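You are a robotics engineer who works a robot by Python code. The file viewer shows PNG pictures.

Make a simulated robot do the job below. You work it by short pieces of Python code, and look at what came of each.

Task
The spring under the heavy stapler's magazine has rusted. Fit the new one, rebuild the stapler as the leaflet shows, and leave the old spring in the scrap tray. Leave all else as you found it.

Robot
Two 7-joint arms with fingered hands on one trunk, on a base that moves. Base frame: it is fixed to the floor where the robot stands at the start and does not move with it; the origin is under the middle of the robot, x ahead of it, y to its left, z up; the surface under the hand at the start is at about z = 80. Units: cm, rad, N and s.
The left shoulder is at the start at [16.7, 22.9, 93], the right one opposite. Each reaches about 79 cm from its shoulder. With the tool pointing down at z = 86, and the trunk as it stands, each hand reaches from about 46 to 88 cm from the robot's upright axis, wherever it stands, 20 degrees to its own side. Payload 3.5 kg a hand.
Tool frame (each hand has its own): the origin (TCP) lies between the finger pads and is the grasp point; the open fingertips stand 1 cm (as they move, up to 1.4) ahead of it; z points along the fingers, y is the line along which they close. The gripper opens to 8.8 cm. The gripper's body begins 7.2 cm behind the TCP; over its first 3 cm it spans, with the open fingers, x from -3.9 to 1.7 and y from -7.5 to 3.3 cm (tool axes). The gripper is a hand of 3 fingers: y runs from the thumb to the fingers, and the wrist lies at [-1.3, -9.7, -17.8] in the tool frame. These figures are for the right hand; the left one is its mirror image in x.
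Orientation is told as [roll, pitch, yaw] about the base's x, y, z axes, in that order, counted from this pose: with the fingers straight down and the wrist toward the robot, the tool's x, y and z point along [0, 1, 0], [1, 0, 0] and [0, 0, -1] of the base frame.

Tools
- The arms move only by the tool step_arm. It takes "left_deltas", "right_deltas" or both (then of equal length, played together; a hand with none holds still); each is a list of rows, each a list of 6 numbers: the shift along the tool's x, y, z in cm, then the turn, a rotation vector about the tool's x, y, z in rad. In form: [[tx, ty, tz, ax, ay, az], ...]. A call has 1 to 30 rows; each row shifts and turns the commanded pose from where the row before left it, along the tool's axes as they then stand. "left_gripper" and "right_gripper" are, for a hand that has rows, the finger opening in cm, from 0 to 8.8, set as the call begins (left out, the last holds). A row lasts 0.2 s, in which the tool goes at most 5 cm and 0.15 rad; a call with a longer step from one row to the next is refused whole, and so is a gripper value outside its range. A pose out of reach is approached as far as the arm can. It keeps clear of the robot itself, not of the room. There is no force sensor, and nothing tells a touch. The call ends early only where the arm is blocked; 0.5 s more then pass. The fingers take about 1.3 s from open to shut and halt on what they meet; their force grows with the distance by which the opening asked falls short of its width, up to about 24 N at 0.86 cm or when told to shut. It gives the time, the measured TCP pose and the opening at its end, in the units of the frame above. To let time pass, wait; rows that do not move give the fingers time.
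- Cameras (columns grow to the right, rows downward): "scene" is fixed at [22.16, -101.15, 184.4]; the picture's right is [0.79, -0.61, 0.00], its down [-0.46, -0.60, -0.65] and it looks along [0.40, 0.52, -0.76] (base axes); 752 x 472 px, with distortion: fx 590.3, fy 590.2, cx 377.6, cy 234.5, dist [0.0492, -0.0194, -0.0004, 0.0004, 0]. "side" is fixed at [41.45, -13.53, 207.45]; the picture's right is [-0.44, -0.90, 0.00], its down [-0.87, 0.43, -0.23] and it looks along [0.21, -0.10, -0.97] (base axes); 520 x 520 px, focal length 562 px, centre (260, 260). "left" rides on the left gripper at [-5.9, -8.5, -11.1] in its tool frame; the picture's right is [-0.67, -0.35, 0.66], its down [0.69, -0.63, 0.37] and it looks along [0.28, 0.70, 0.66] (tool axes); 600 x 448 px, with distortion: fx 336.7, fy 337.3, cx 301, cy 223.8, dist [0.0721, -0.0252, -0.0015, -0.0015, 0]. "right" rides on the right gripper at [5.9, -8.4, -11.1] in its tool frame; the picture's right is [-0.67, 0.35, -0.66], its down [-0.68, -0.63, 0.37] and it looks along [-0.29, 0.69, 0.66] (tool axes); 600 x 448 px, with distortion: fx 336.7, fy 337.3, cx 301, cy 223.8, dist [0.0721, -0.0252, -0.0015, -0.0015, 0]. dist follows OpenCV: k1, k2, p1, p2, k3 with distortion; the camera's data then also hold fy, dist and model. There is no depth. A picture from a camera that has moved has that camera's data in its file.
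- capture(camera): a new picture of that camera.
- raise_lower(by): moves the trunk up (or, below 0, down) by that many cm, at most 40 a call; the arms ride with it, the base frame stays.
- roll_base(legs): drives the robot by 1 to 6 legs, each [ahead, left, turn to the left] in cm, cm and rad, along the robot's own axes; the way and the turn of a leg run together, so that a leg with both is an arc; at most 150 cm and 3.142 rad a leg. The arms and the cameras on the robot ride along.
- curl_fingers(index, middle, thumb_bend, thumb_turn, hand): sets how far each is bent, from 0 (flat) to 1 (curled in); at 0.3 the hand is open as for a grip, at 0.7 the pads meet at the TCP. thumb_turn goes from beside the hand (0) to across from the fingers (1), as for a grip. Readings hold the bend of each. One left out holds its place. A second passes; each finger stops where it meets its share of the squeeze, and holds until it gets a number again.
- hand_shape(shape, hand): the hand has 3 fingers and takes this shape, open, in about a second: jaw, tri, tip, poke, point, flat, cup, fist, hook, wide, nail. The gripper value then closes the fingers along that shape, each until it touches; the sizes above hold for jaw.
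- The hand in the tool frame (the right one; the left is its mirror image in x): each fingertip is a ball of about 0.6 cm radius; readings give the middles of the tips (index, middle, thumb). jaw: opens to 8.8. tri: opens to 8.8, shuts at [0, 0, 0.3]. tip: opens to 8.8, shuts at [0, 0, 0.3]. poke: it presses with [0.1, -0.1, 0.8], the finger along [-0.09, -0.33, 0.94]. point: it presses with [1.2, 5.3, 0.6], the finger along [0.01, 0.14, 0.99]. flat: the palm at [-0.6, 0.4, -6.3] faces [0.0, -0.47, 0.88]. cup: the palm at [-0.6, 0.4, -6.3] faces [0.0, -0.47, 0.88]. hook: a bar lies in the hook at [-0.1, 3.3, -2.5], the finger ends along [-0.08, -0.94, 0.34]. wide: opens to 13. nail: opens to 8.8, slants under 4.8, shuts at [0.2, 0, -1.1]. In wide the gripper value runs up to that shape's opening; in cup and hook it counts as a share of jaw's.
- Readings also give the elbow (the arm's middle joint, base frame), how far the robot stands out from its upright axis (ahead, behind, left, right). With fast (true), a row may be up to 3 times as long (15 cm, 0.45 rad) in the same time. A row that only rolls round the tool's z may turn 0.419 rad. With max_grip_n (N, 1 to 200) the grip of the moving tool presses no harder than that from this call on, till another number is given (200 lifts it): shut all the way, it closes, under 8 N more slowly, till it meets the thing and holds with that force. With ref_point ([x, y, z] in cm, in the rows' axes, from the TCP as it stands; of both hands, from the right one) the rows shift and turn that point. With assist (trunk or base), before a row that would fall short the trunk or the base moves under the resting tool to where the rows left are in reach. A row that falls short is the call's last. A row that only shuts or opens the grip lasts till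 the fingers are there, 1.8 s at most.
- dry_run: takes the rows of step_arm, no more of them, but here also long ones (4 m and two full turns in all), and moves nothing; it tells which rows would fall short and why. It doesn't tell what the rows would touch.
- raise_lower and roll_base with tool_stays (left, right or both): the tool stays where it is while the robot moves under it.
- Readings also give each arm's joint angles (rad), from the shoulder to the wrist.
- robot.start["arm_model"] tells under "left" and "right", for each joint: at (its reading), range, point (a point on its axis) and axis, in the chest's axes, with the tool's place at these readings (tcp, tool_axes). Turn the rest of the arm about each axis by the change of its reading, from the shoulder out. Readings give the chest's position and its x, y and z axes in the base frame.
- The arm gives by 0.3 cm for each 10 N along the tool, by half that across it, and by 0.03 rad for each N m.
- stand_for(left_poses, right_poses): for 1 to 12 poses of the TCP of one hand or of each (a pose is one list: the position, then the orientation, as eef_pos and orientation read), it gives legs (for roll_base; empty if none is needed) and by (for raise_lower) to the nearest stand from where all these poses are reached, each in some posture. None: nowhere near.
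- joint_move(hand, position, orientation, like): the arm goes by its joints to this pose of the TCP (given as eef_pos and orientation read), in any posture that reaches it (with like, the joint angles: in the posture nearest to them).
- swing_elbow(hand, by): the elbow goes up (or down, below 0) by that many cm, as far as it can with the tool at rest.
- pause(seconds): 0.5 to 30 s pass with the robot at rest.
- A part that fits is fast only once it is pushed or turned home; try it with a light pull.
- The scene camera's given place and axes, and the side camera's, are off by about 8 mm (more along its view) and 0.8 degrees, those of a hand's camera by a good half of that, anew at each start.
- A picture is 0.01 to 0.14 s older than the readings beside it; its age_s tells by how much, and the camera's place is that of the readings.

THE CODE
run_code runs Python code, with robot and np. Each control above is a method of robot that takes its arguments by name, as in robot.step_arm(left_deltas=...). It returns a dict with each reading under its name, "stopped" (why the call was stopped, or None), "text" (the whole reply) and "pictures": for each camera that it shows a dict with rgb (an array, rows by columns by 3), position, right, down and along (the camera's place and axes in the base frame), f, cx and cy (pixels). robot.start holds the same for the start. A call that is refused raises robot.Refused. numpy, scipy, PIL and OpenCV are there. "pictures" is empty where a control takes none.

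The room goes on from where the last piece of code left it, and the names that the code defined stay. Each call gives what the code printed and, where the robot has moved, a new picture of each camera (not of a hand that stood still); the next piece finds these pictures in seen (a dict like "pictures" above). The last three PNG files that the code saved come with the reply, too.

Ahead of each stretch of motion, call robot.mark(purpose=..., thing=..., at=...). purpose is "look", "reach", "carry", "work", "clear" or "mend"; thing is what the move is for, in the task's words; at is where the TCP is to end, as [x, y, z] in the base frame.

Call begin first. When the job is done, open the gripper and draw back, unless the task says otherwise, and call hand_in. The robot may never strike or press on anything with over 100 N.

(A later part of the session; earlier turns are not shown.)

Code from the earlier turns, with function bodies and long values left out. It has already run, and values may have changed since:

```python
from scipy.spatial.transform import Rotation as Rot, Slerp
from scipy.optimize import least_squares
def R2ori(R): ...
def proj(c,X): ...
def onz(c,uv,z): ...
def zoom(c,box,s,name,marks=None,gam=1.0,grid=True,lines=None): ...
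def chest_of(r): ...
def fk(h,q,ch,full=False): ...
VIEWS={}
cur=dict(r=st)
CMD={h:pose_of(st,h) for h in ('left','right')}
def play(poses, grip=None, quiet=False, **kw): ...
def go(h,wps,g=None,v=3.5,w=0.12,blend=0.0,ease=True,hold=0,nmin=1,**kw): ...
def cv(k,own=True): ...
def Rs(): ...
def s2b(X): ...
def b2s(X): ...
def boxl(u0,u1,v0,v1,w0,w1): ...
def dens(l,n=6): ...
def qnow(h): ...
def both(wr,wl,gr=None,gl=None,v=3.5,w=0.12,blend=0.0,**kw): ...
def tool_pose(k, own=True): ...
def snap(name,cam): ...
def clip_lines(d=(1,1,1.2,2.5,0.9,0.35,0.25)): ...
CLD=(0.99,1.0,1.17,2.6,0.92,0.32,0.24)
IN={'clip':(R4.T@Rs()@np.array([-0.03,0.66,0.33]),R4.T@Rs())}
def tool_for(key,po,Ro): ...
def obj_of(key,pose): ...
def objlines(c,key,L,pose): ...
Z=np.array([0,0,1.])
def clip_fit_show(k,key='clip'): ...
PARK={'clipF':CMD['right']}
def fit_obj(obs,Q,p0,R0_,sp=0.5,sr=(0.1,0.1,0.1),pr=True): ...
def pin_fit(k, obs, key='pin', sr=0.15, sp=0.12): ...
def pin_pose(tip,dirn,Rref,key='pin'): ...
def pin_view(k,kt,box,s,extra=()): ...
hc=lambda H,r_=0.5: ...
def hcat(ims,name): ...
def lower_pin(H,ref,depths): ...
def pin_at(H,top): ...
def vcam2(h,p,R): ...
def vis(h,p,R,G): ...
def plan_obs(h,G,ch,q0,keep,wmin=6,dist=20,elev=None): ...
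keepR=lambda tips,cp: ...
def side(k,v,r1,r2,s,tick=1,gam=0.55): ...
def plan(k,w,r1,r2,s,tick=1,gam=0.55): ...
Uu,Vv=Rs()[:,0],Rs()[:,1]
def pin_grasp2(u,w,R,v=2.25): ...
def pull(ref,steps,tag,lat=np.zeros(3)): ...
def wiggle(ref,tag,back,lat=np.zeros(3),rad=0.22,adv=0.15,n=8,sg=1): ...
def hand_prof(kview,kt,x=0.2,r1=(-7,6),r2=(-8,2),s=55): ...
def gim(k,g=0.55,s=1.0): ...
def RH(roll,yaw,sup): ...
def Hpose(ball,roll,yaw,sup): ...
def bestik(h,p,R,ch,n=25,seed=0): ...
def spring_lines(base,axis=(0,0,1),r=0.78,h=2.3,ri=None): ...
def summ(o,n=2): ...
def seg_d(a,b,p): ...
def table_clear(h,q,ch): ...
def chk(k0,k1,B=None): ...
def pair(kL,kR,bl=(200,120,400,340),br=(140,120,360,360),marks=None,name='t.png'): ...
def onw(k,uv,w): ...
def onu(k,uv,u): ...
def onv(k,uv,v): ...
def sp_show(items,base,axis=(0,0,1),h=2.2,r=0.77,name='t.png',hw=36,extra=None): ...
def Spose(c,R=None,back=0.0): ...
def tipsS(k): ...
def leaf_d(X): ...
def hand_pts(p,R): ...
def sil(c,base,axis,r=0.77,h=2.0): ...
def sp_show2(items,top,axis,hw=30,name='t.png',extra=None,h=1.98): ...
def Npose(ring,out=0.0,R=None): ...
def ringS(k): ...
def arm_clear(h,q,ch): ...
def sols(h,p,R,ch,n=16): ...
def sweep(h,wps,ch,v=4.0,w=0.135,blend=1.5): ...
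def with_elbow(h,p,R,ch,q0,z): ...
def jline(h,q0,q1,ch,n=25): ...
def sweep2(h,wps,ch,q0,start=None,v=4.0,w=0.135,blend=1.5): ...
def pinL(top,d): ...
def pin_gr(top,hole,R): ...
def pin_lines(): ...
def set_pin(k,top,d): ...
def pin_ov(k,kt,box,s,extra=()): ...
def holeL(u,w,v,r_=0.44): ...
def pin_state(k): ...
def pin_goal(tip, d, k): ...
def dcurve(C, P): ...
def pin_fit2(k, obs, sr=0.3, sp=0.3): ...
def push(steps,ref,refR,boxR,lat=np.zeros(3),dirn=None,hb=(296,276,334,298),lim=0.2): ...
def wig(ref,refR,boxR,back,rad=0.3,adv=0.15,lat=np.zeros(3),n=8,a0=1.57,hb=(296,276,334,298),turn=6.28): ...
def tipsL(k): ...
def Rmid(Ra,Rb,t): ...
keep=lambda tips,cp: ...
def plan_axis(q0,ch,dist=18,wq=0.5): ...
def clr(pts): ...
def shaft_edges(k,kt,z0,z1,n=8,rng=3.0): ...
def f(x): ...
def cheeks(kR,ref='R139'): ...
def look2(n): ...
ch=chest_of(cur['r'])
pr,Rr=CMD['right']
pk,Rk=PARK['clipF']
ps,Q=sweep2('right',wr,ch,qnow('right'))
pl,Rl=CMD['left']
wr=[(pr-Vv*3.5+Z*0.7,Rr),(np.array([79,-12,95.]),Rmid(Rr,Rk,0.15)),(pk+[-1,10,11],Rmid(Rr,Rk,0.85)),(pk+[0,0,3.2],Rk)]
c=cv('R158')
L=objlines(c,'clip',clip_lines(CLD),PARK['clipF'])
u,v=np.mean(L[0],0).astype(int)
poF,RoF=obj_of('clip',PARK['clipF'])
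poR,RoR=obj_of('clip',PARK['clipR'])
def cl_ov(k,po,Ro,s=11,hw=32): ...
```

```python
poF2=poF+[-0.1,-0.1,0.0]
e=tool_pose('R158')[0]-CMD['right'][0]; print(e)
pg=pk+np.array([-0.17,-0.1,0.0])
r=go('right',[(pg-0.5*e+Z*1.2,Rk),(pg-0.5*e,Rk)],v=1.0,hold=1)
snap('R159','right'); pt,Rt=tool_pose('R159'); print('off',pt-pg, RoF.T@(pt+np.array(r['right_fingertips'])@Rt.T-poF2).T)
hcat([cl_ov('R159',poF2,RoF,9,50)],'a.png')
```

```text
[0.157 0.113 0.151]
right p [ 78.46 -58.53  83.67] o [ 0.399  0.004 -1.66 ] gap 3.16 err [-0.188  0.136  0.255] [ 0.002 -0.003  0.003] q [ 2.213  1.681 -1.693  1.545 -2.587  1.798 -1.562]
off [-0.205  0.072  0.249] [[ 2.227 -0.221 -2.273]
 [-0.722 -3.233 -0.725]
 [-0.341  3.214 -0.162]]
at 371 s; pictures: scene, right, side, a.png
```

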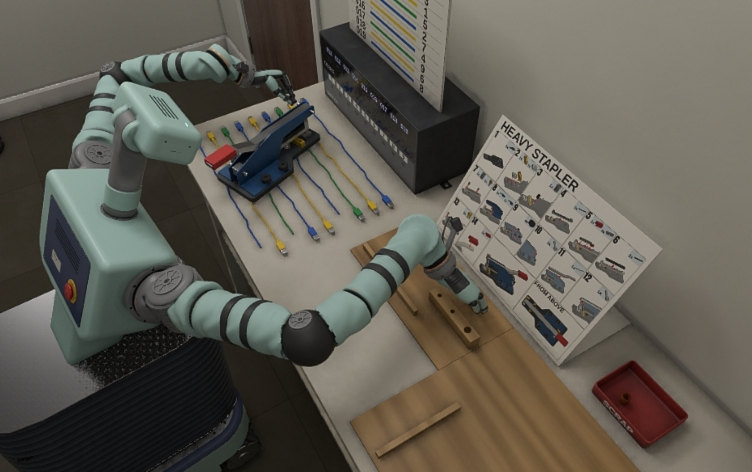

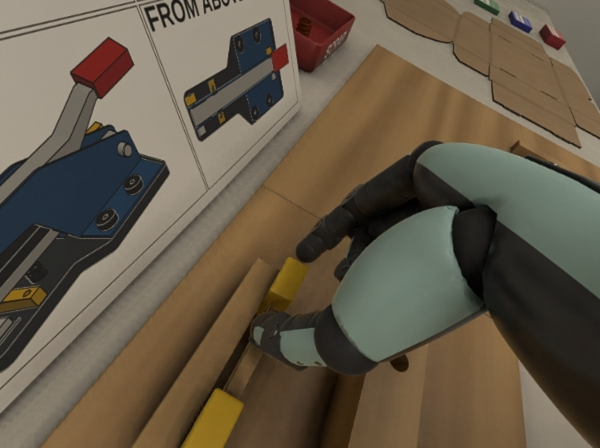

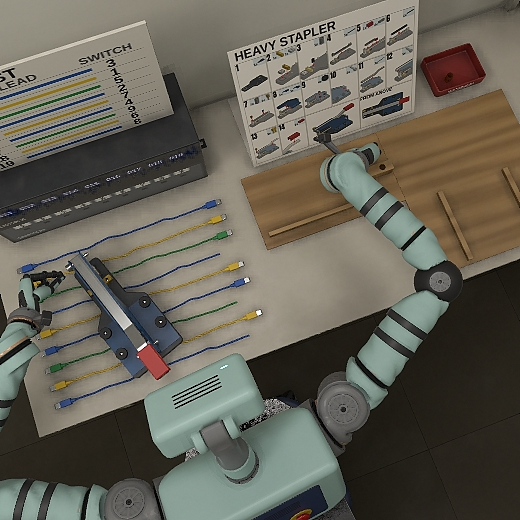

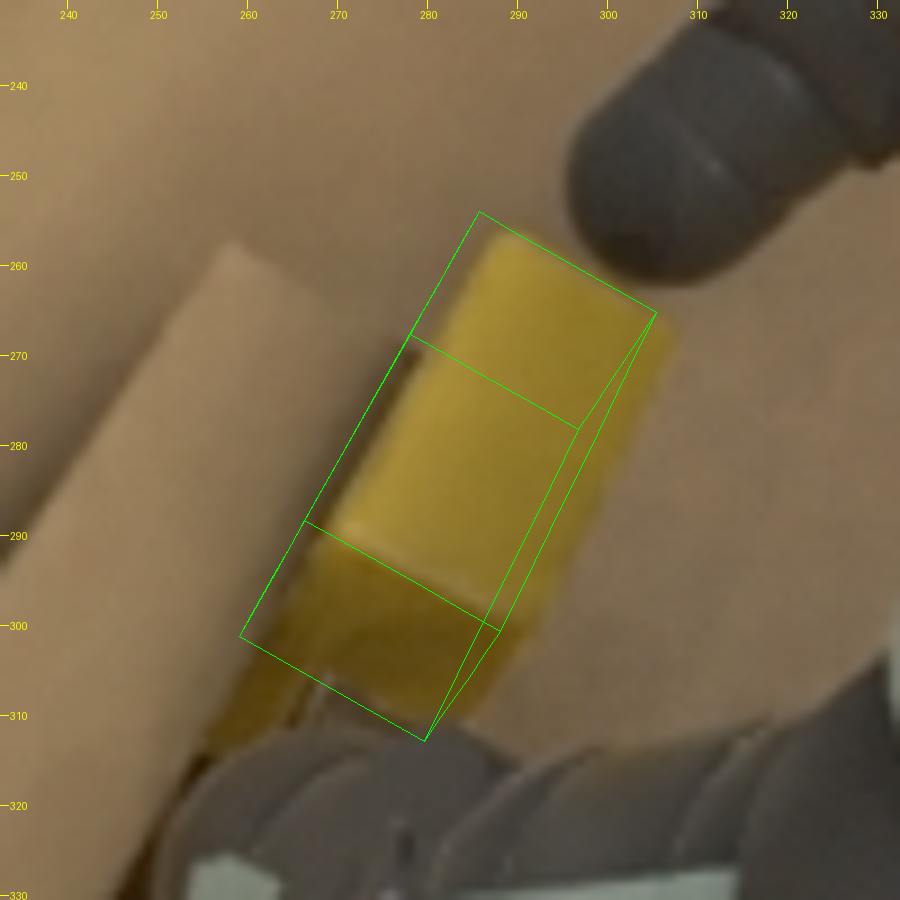

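```python
p,R=CMD['right']
r=play({'right':[(p-Z*0.15,R),(p-Z*0.3,R),(p-Z*0.3,R)]},quiet=True)
r=play({'right':[CMD['right']]*5},{'right':0},max_grip_n=12)
snap('R160','right'); pt,Rt=tool_pose('R160'); print('off',pt-pg, RoF.T@(pt+np.array(r['right_fingertips'])@Rt.T-poF2).T, r['right_fingertips'])
hcat([cl_ov('R160',poF2,RoF,9,50),clip_fit_show('R160')],'a.png')
```

```text
right p [ 78.42 -58.53  83.64] o [ 0.398  0.004 -1.66 ] gap 1.27 err [-0.228  0.136  0.525] [ 0.002 -0.002  0.003] q [ 2.21   1.681 -1.691  1.545 -2.585  1.792 -1.557]
off [-0.164  0.019  0.146] [[ 0.784 -0.223 -1.894]
 [-0.497 -3.267 -0.621]
 [-0.51   3.86  -0.189]] [[0.18, 0.74, 0.45], [-0.65, -0.3, -4.65], [0.21, -1.94, 0.12]]
at 377 s; pictures: scene, right, side, a.png
```

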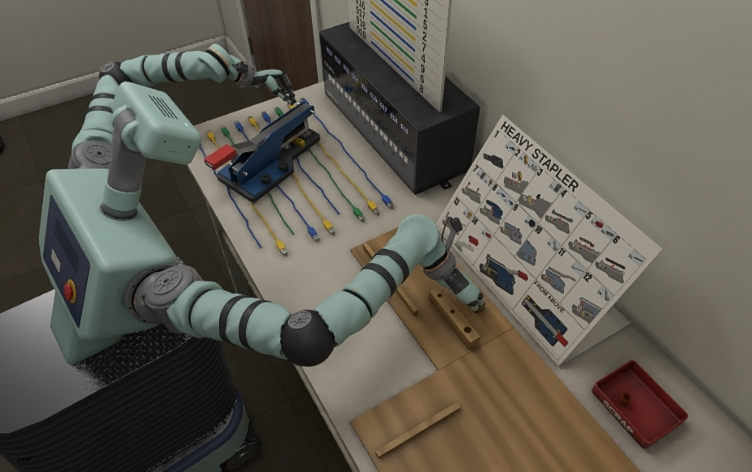

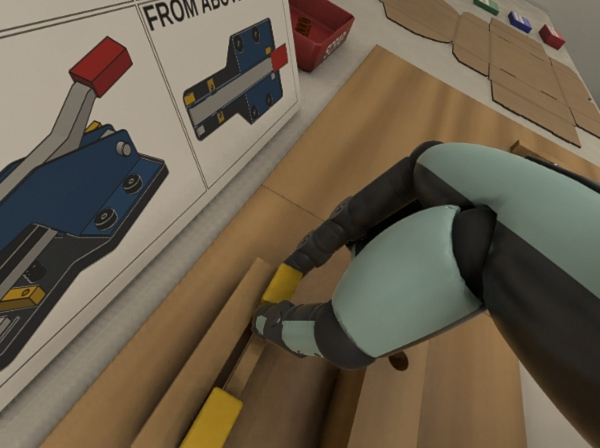

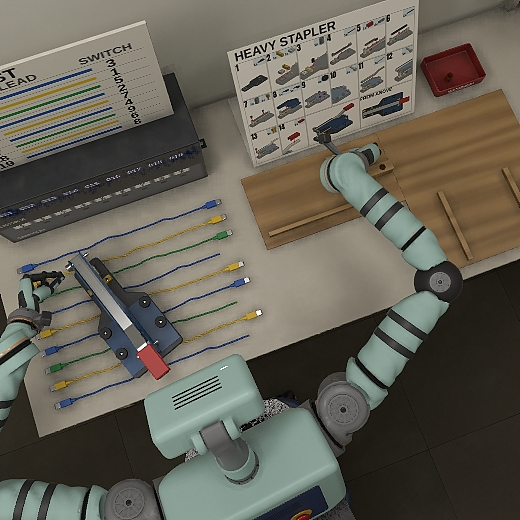

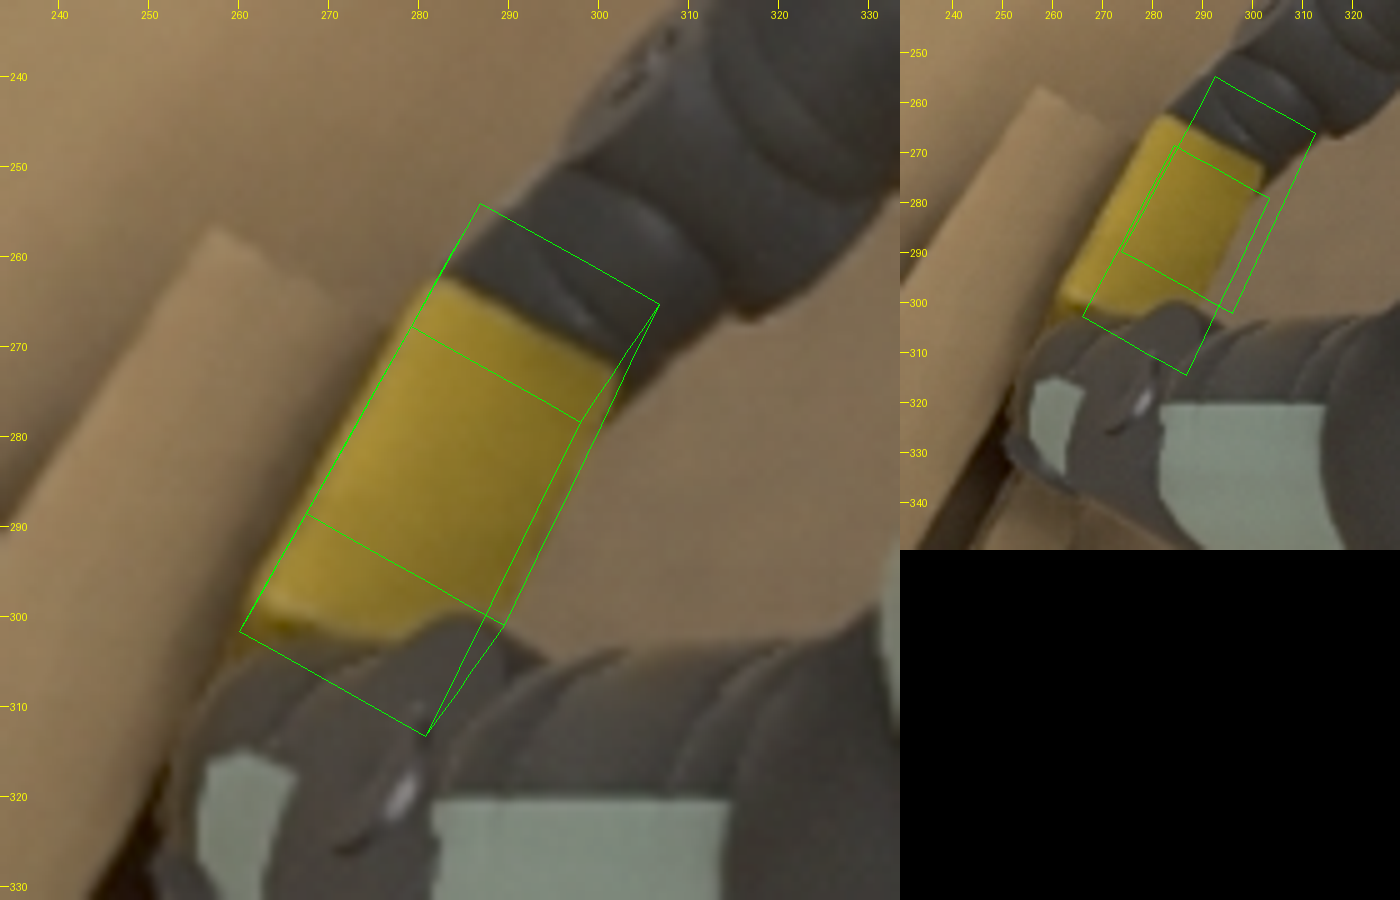

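```python
p,R=CMD['right']
r=play({'right':[(p+Z*0.25,R),(p+Z*0.5,R),(p+Z*0.6,R),(p+Z*0.6,R),(p+Z*0.6,R)]})
snap('R161','right'); pt,Rt=tool_pose('R161'); print('off',pt-pg, RoF.T@(pt+np.array(r['right_fingertips'])@Rt.T-poF2).T, r['right_fingertips'])
for k in VIEWS:
    if k[0]=='R' and VIEWS[k]['reading']['clock']<65: print(k,VIEWS[k]['reading']['right_finger_gap'],VIEWS[k]['reading']['right_fingertips'][0],VIEWS[k]['reading']['right_fingertips'][2],VIEWS[k]['reading']['right_eef_pos'])
hcat([zoom(cv('R161'),(230,240,330,350),8,None,gam=0.7),zoom(cv('R5'),(230,240,330,350),8,None,gam=0.7)],'a.png')
```

```text
right p [ 78.68 -58.47  83.84] o [ 0.397 -0.001 -1.657] gap 1.38 err [0.032 0.196 0.125] [-0.002 -0.001  0.006] q [ 2.267  1.676 -1.759  1.545 -2.573  1.785 -1.552]
off [-0.02   0.07   0.336] [[ 0.86  -0.235 -1.85 ]
 [-0.47  -3.262 -0.496]
 [-0.18   4.234 -0.139]] [[0.13, 0.88, 0.28], [-0.71, -0.24, -4.87], [0.15, -1.83, 0.24]]
R0 8.75 [0.52, 4.93, 0.2] [-0.05, -5.0, 0.04] [49.83, -18.91, 107.34]
R1 8.76 [0.52, 4.93, 0.2] [-0.05, -5.0, 0.04] [63.98, -44.38, 107.14]
RA 8.77 [0.52, 4.93, 0.2] [-0.05, -5.0, 0.04] [84.74, -50.35, 91.77]
RC 8.77 [0.52, 4.93, 0.2] [-0.05, -5.0, 0.04] [86.3, -64.03, 97.23]
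RB 8.77 [0.52, 4.93, 0.2] [-0.05, -5.0, 0.04] [83.03, -72.4, 92.95]
R2 4.41 [-0.08, 2.81, 0.3] [-0.01, -2.92, 0.36] [83.06, 4.73, 95.41]
R3 3.08 [0.02, 2.04, 0.29] [0.03, -2.2, 0.17] [82.44, 6.16, 90.96]
R4 1.45 [0.05, 1.24, 0.35] [0.02, -1.48, 0.22] [82.43, 6.17, 90.99]
R5 1.45 [0.0, 1.21, 0.24] [0.04, -1.42, 0.28] [82.45, 6.21, 91.92]
R6 1.45 [0.0, 1.21, 0.24] [0.04, -1.42, 0.28] [82.55, 6.29, 93.88]
R7 1.4 [0.0, 1.21, 0.24] [-0.02, -1.4, 0.12] [78.45, -58.52, 85.96]
R8 1.4 [0.0, 1.21, 0.24] [-0.02, -1.4, 0.12] [77.93, -58.43, 85.06]
R9 1.39 [0.12, 1.14, 0.3] [0.09, -1.28, 0.21] [77.96, -58.24, 83.88]
R10 1.42 [0.12, 1.14, 0.3] [0.14, -1.37, 0.21] [77.99, -58.34, 84.12]
R11 1.65 [-0.08, 1.2, 0.34] [0.03, -1.44, 0.18] [78.46, -58.38, 83.99]
R12 1.65 [-0.08, 1.2, 0.34] [0.03, -1.44, 0.18] [78.93, -58.51, 83.77]
R13 1.65 [-0.08, 1.2, 0.34] [0.16, -1.49, 0.2] [78.79, -58.43, 83.66]
R14 2.98 [0.06, 2.12, 0.32] [-0.05, -2.18, 0.38] [77.4, -58.35, 86.73]
R15 3.13 [0.01, 2.24, 0.3] [-0.06, -2.28, 0.29] [59.5, -0.3, 90.22]
R16 1.41 [0.05, 1.03, 0.31] [0.02, -1.55, 0.3] [59.48, 1.53, 86.52]
R17 1.39 [0.05, 1.03, 0.31] [-0.03, -1.56, 0.1] [59.42, 1.51, 88.65]
R18 1.5 [0.0, 1.33, 0.31] [-0.08, -1.44, 0.16] [79.67, -52.81, 85.39]
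R19 1.5 [0.0, 1.33, 0.31] [-0.08, -1.44, 0.16] [79.28, -52.78, 84.57]
R20 1.5 [0.0, 1.33, 0.31] [-0.08, -1.44, 0.16] [79.36, -52.74, 83.73]
R21 2.88 [-0.02, 2.2, 0.42] [-0.02, -2.2, 0.3] [78.19, -52.61, 86.85]
at 381 s; pictures: scene, side, a.png
```

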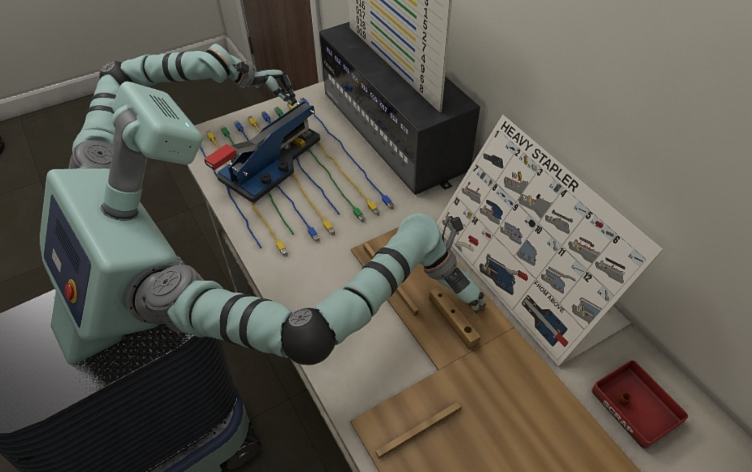

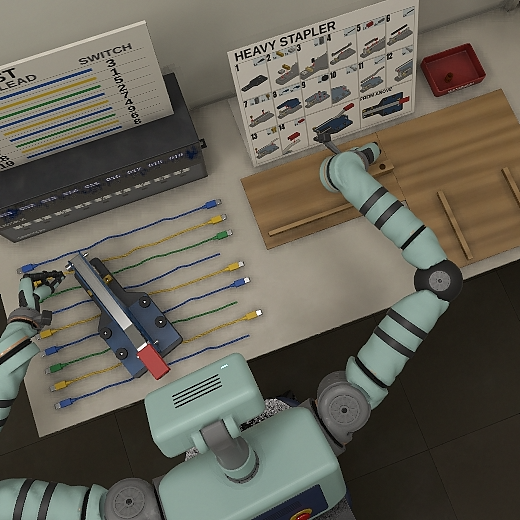

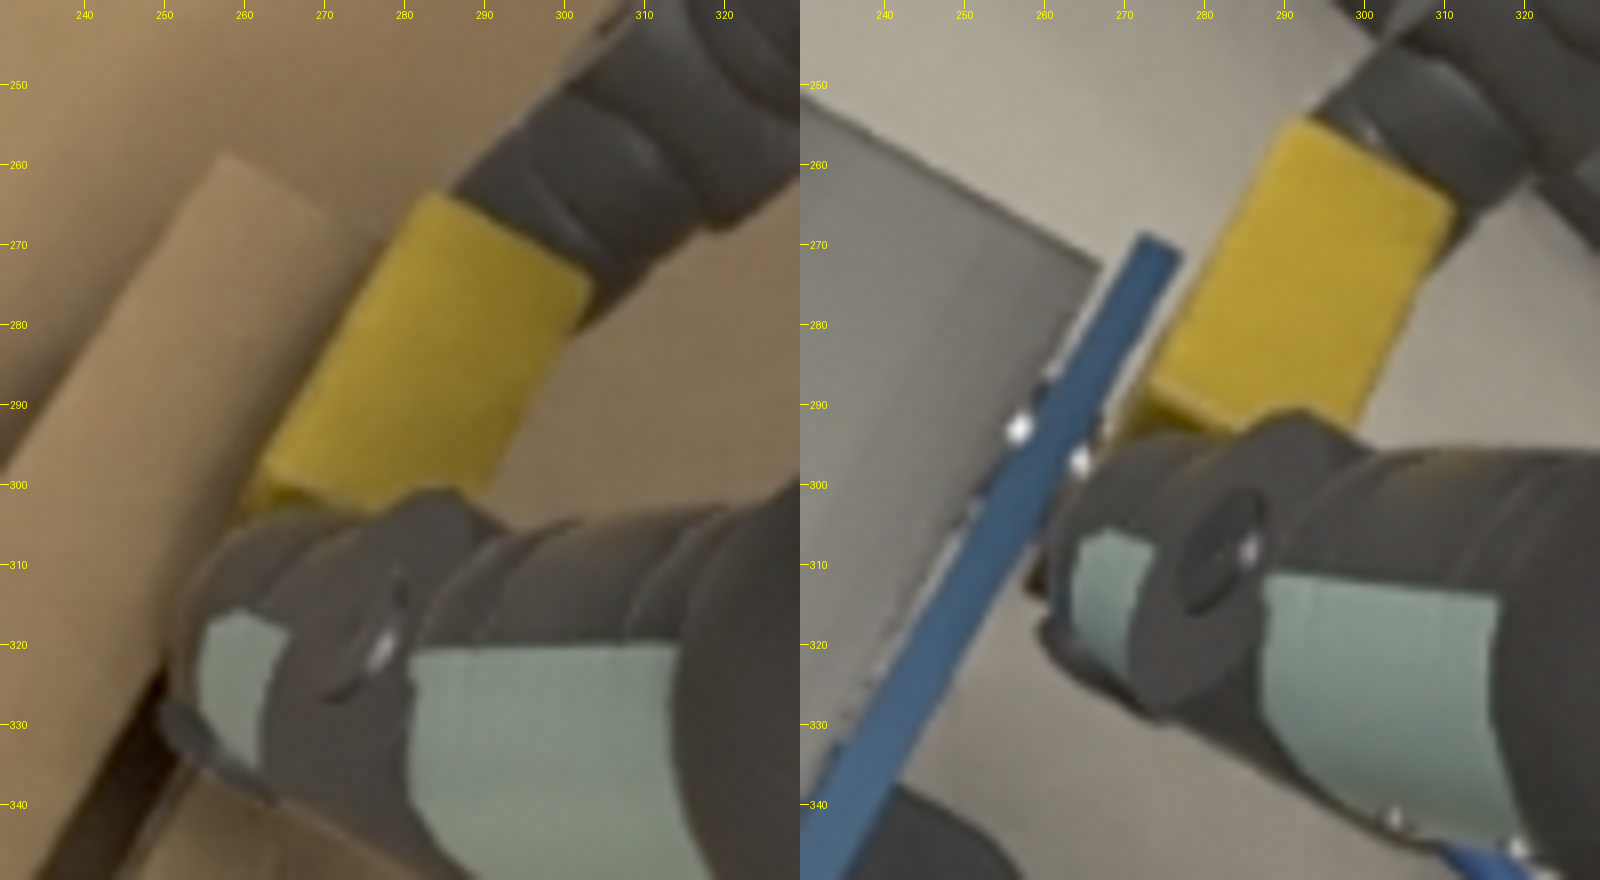

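```python
robot.mark(purpose="carry", thing="front clip", at=[float(x) for x in s2b((14.7,-2.5,8.9))])
p,R=CMD['right']
r=go('right',[(p+Z*3.0+[0.02,0,0],R)],v=0.8,hold=1)
snap('R162','right'); print(r['right_fingertips'])
hcat([zoom(cv('R162'),(230,240,330,350),8,None,gam=0.7),zoom(cv('R7'),(230,240,330,350),8,None,gam=0.7)],'a.png')
```

```text
right p [ 78.78 -58.55  86.77] o [ 0.397 -0.001 -1.657] gap 1.3 err [0.112 0.116 0.055] [-0.002 -0.001  0.006] q [ 2.327  1.669 -1.745  1.504 -2.594  1.857 -1.646]
[[0.13, 0.88, 0.28], [-0.71, -0.24, -4.87], [0.11, -1.96, 0.23]]
at 384 s; pictures: scene, right, side, a.png
```

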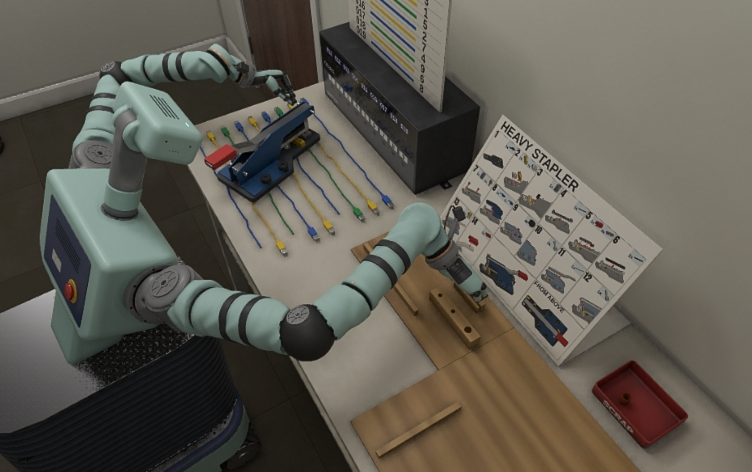

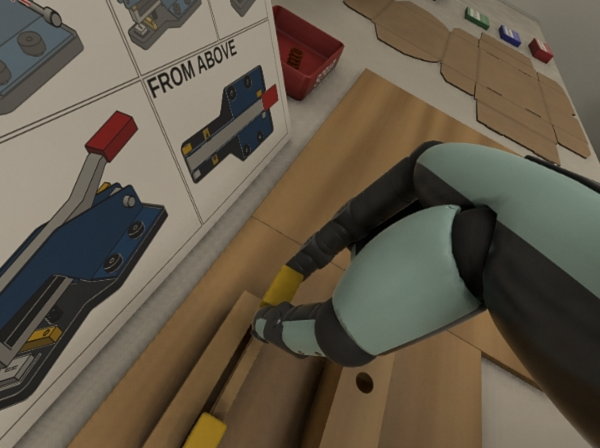

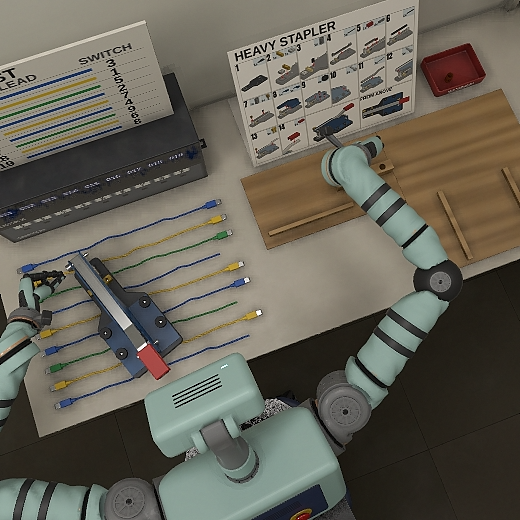

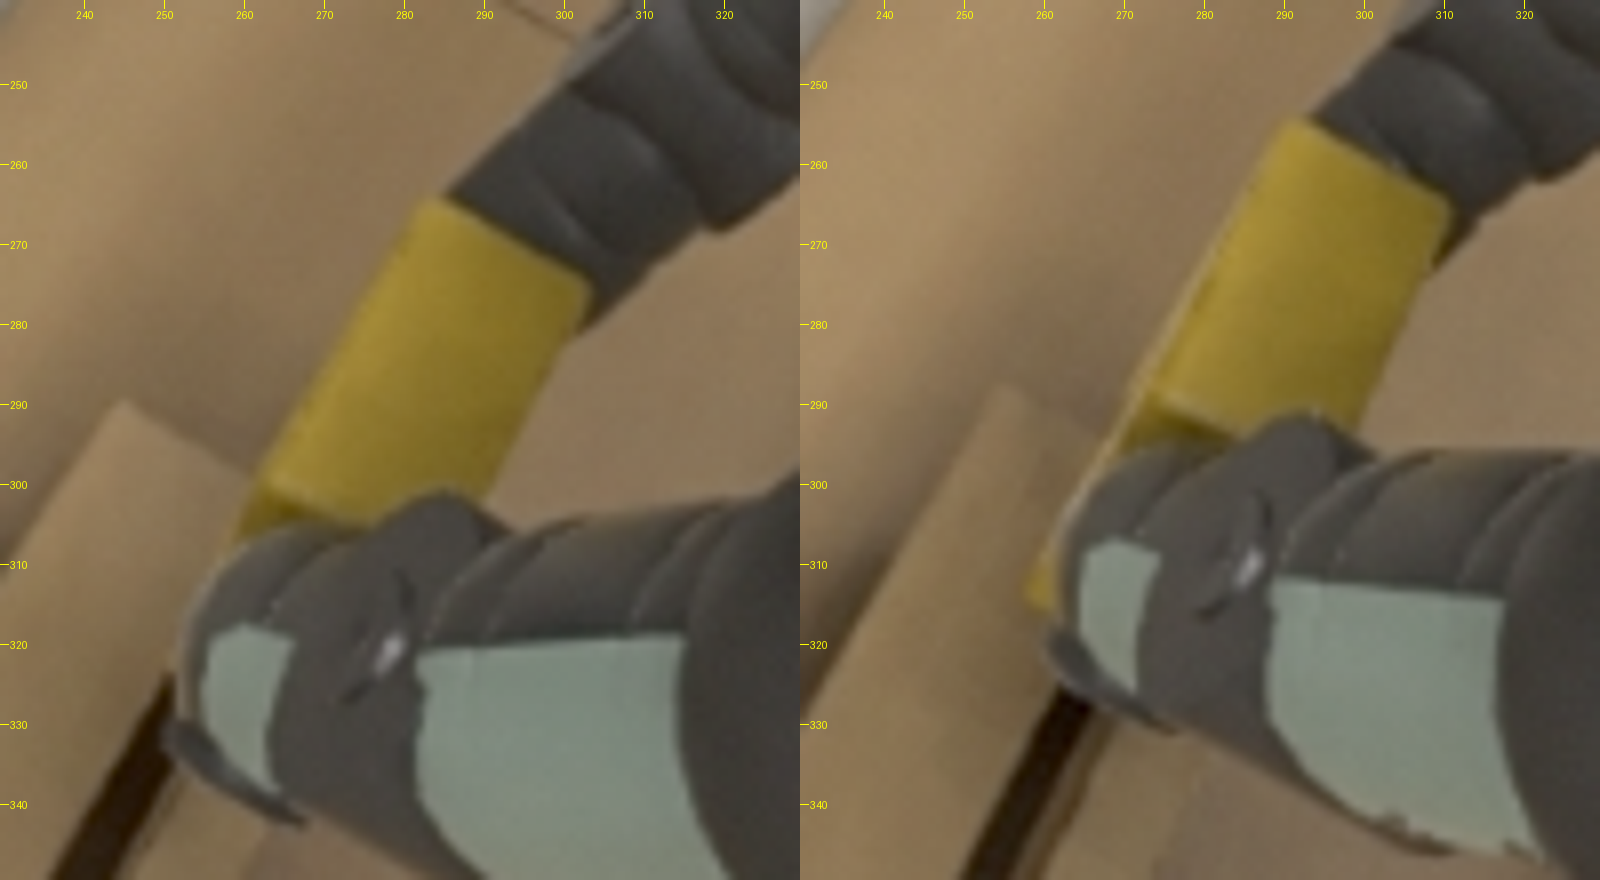

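```python
INclip0=IN['clip']
t,M=INclip0; IN['clip']=(t+np.array([0.15,-0.43,0.08]),M)
QC={'fi':(0.99,0,0),'fo':(0.99,-1,0),'ni':(-0.99,0,0),'no':(-0.99,-1,0)}
pose=tool_pose('R162'); po,Ro=obj_of('clip',pose)
po,Ro=fit_obj([('R162','fi',(282.7,263.7)),('R162','fo',(303.7,274.8)),('R162','ni',(262.5,299.5))],QC,po,Ro,sp=0.15,sr=(0.08,0.08,0.08))
IN['clip']=(pose[1].T@(po-pose[0]),pose[1].T@Ro); print(IN['clip'])
pC,RC=tool_for('clip',s2b((14.68,-2.05,12.0)),Rs()); print(pC,R2ori(Rs().T@RC))
pr,Rr=CMD['right']; ch=chest_of(cur['r'])
wr=[(pr+[-1,9,8],Rmid(Rr,RC,0.15)),(np.array([79,-12,97.]),Rmid(Rr,RC,0.85)),(pC+Z*1.5-Vv*2.5,RC),(pC,RC)]
ps,Q=sweep2('right',wr,ch,qnow('right'))
r=go('right',wr,v=4.0,w=0.135,blend=1.2,hold=1)
snap('R163','right'); snap('L163','left')
def clip_ov(k,kt,s=8,hw=45,extra=()):
    c=cv(k); po,Ro=obj_of('clip',tool_pose(kt)); L=objlines(c,'clip',clip_lines(CLD),tool_pose(kt))+[proj(c,e) for e in extra]; u,v=proj(c,[po+Ro@[0,-0.3,-1.8]])[0].astype(int)
    return zoom(c,(u-hw,v-hw-10,u+hw,v+hw+10),s,None,gam=0.6,lines=L),zoom(c,(u-hw,v-hw-10,u+hw,v+hw+10),s,None,gam=0.6)
hcat(clip_ov('L163','R163',9),'a.png'); hcat(clip_ov('R163','R163',8,55),'b.png')
```

```text
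fit [ 0.04   0.135 -0.085 -0.031  0.024 -0.008] res 0.18112469853355154 sd [0.018 0.078 0.12  0.048 0.03  0.014]
(array([ 0.826, -0.609,  0.122]), array([[-0.021,  0.908,  0.419],
       [ 1.   ,  0.013,  0.023],
       [ 0.016,  0.419, -0.908]]))
[83.206  6.601 93.854] [ 0.432 -0.023  0.013]
20 miss 0.00 clear [27.8 21.9] el [ 59. -26. 102.] end q [ 2.37  0.57 -1.33  1.04 -1.85  1.22 -2.53] [ 59. -26. 102.]
right p [83.24  6.63 93.75] o [ 0.432 -0.019  0.248] gap 1.35 err [ 0.034  0.029 -0.104] [-0.001  0.004 -0.004] q [ 2.375  0.59  -1.332  1.08  -1.861  1.223 -2.498]
at 393 s; pictures: scene, right, side, a.png, b.png
```

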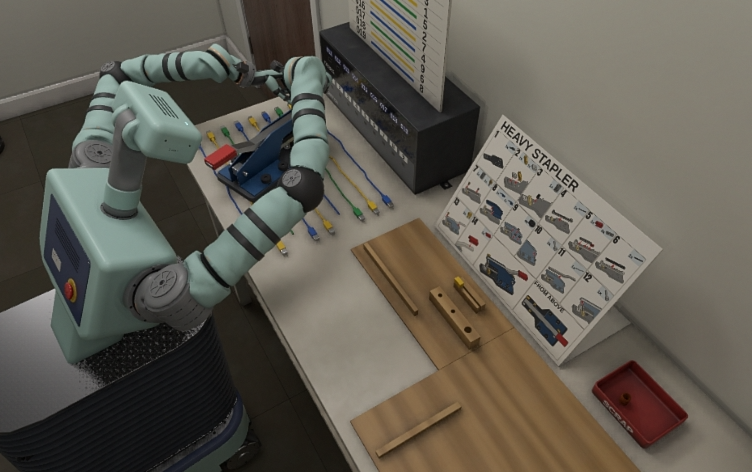

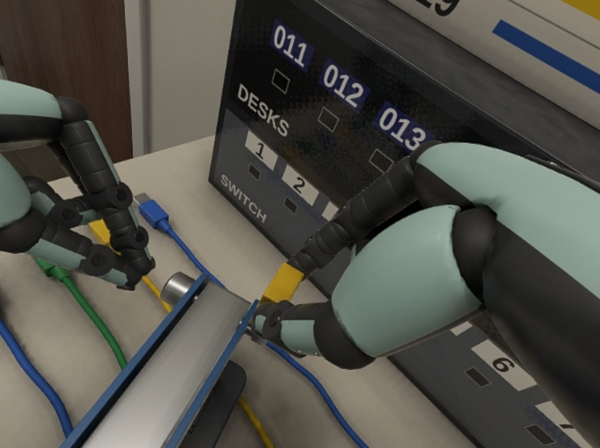

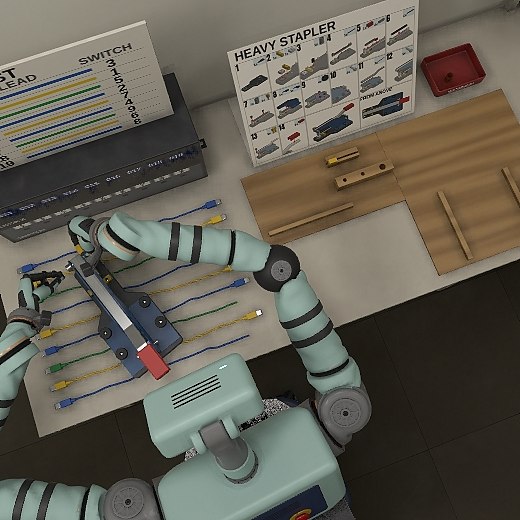

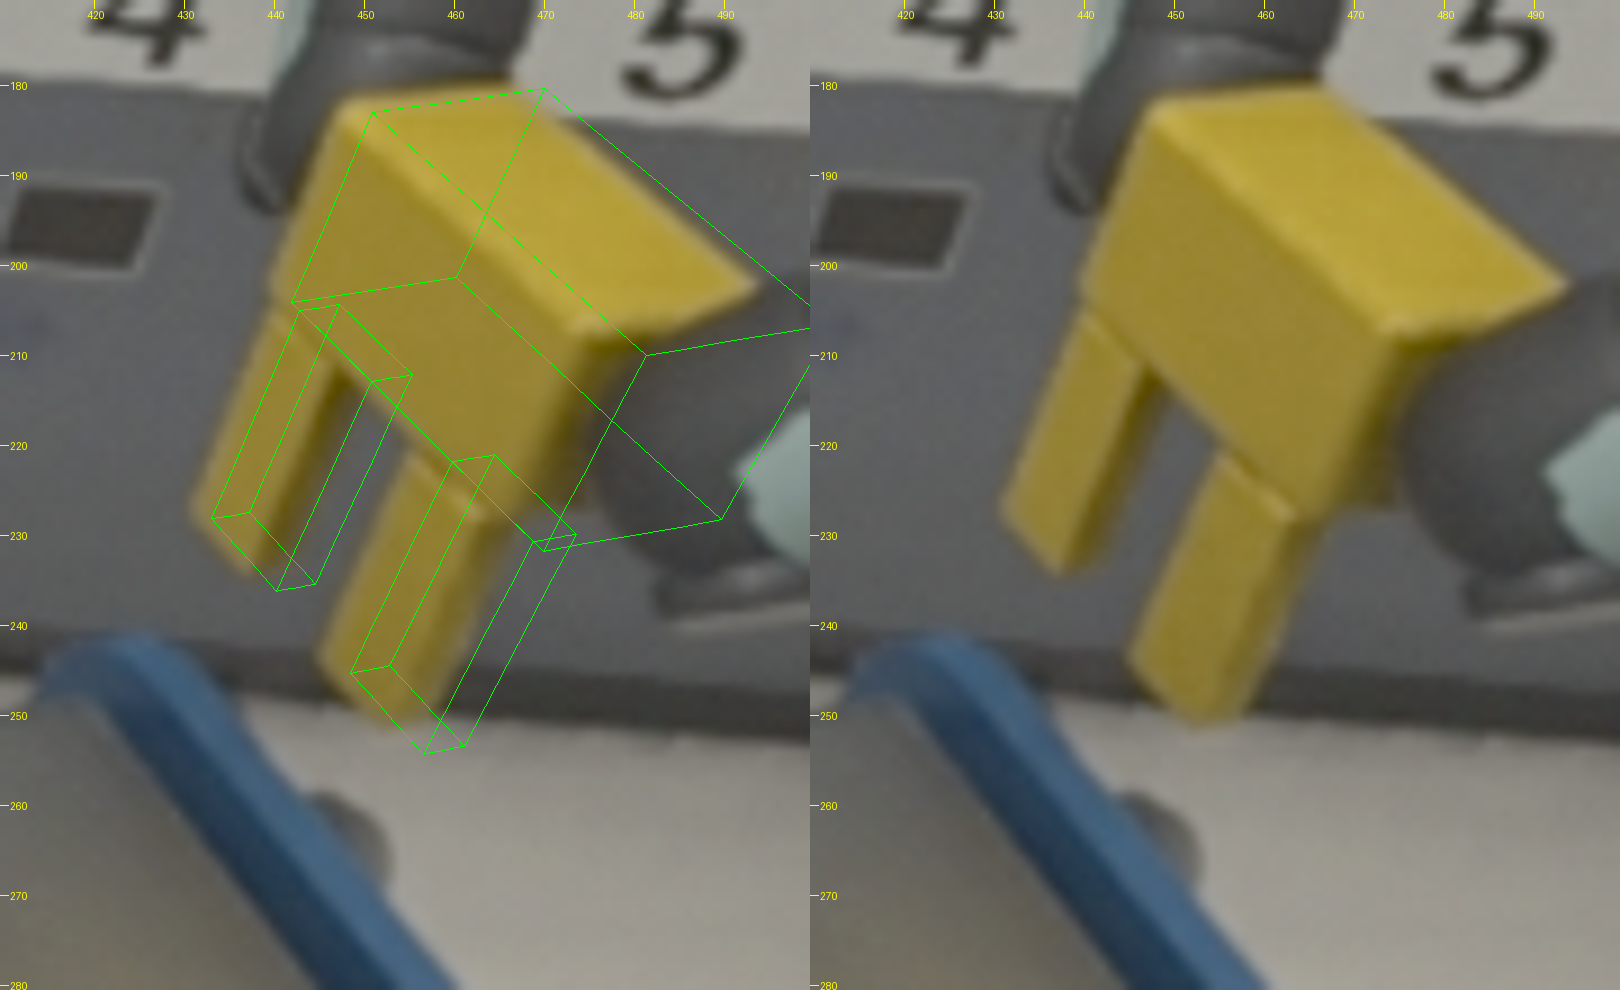

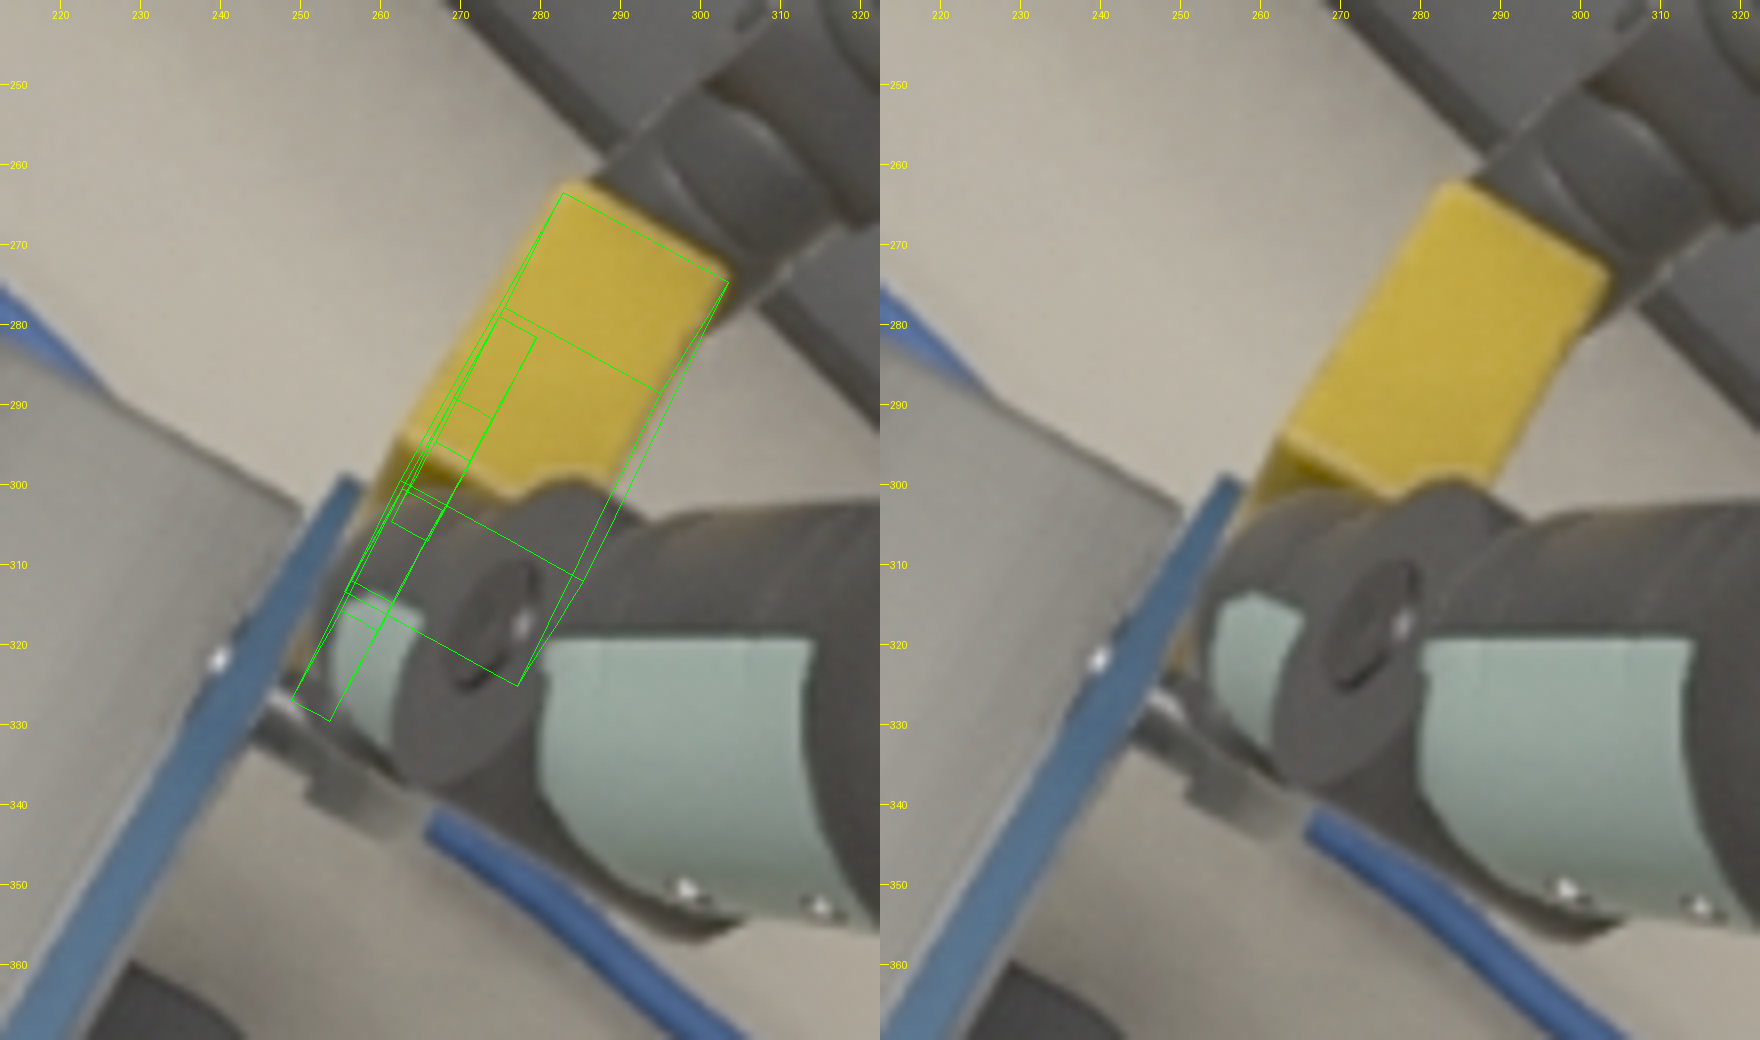

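```python
def clip_pts(d):
    hl,th,hh,lh,lo,li,lt=d
    return {'fi':(hl,0,0),'fo':(hl,-th,0),'ni':(-hl,0,0),'no':(-hl,-th,0),'fib':(hl,0,-hh),'nib':(-hl,0,-hh),'Ff':(lo,0,-lh),'Fn':(li,0,-lh),'Nf':(-li,0,-lh),'Nn':(-lo,0,-lh),'Nno':(-lo,-lt,-lh),'Fno':(li,-lt,-lh)}
def clip_fit(obs,kt,free=False,sp=0.4,sr=0.15):
    global CLD
    pose=tool_pose(kt); p0,R0_=obj_of('clip',pose); cams={o[0]:cv(o[0]) for o in obs}; piv=np.array([0,-0.5,-0.5])
    def mk(x):
        Rm=R0_@Rot.from_rotvec(x[3:6]).as_matrix(); return p0+R0_@piv+x[:3]-Rm@piv,Rm
    def f(x):
        p,Rm=mk(x); Q=clip_pts(np.array(CLD)+x[6:])
        return np.concatenate([(proj(cams[k],p+Rm@np.array(Q[n_]))[0]-uv)/0.6 for k,n_,uv in obs]+[x[:3]/sp,x[3:6]/sr,x[6:]/(0.1 if free else 1e-4)])
    s_=least_squares(f,np.zeros(13)); p,Rm=mk(s_.x); print('res',(s_.fun[:-13]*0.6).round(1))
    if free: CLD=tuple(np.array(CLD)+s_.x[6:]); print(np.round(CLD,3))
    IN['clip']=(pose[1].T@(p-pose[0]),pose[1].T@Rm); clip_state(kt)
def clip_state(kt,pr=True):
    p,Rm=obj_of('clip',tool_pose(kt)); o=b2s(p); m=b2s(p+Rm@[0,-CLD[6]/2,-CLD[3]]); rv=Rot.from_matrix(Rs().T@Rm).as_rotvec()
    if pr: print('clip origin',o.round(2),'leg tips mid',m.round(2),'tilt',rv.round(3))
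    return o,m,rv
obs=[('L163',n,uv) for n,uv in dict(fi=(447.3,181.3),fo=(466.5,179.6),ni=(473,207.8),no=(494,202.3),fib=(439,203),nib=(463.5,228.3),Ff=(430.3,227.5),Fn=(436.7,234.7),Nf=(444.5,244),Nn=(452,251.5),Nno=(456.5,250.7)).items()]
obs+=[('R163',n,uv) for n,uv in dict(fi=(283,261.7),fo=(304,273.3),ni=(262.3,294.3),Nn=(248.3,323)).items()]
clip_fit(obs,'R163',free=True)
def pinw(u,w,vh,du=0,dw=0):  # pin lines, head underside at v=vh
    d=Rs()@np.array([du,-1,dw]); d/=np.linalg.norm(d); o=s2b((u-du*3.4,vh,w-dw*3.4))
    return pinL(o-d*1.15,d)
cheekL=lambda v0,v1:[s2b(np.array([[u,v,8.55] for u in np.linspace(11,15.6,10)])) for v in (v0,v1)]
ex=pinw(14.68,7.44,1.36)+cheekL(-1.8,-1.53)+cheekL(1.36,1.09)
cL=cv('L163'); cR=cv('R163')
hcat([zoom(cL,(335,175,500,310),7,None,gam=0.6,lines=[proj(cL,e) for e in ex]+objlines(cL,'clip',clip_lines(CLD),tool_pose('R163')))],'a.png')
hcat([zoom(cR,(155,250,310,360),9,None,gam=0.6,lines=[proj(cR,e) for e in ex]+objlines(cR,'clip',clip_lines(CLD),tool_pose('R163')))],'b.png')
```

```text
res [-0.4  1.1  0.2  0.4  0.5 -0.8  1.   1.7  0.   0.  -0.   0.1  0.1 -0.3  0.  -0.1  0.1 -0.2 -0.3  0.6  0.1  0.6  0.1 -0.6 -0.6 -0.5  0.4 -1.4  0.9 -0.5]
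[0.938 1.006 1.142 2.601 0.9   0.333 0.251]
clip origin [14.94 -1.92 11.82] leg tips mid [14.88 -2.09  9.22] tilt [-0.016  0.022 -0.044]
at 393 s; pictures: a.png, b.png
```

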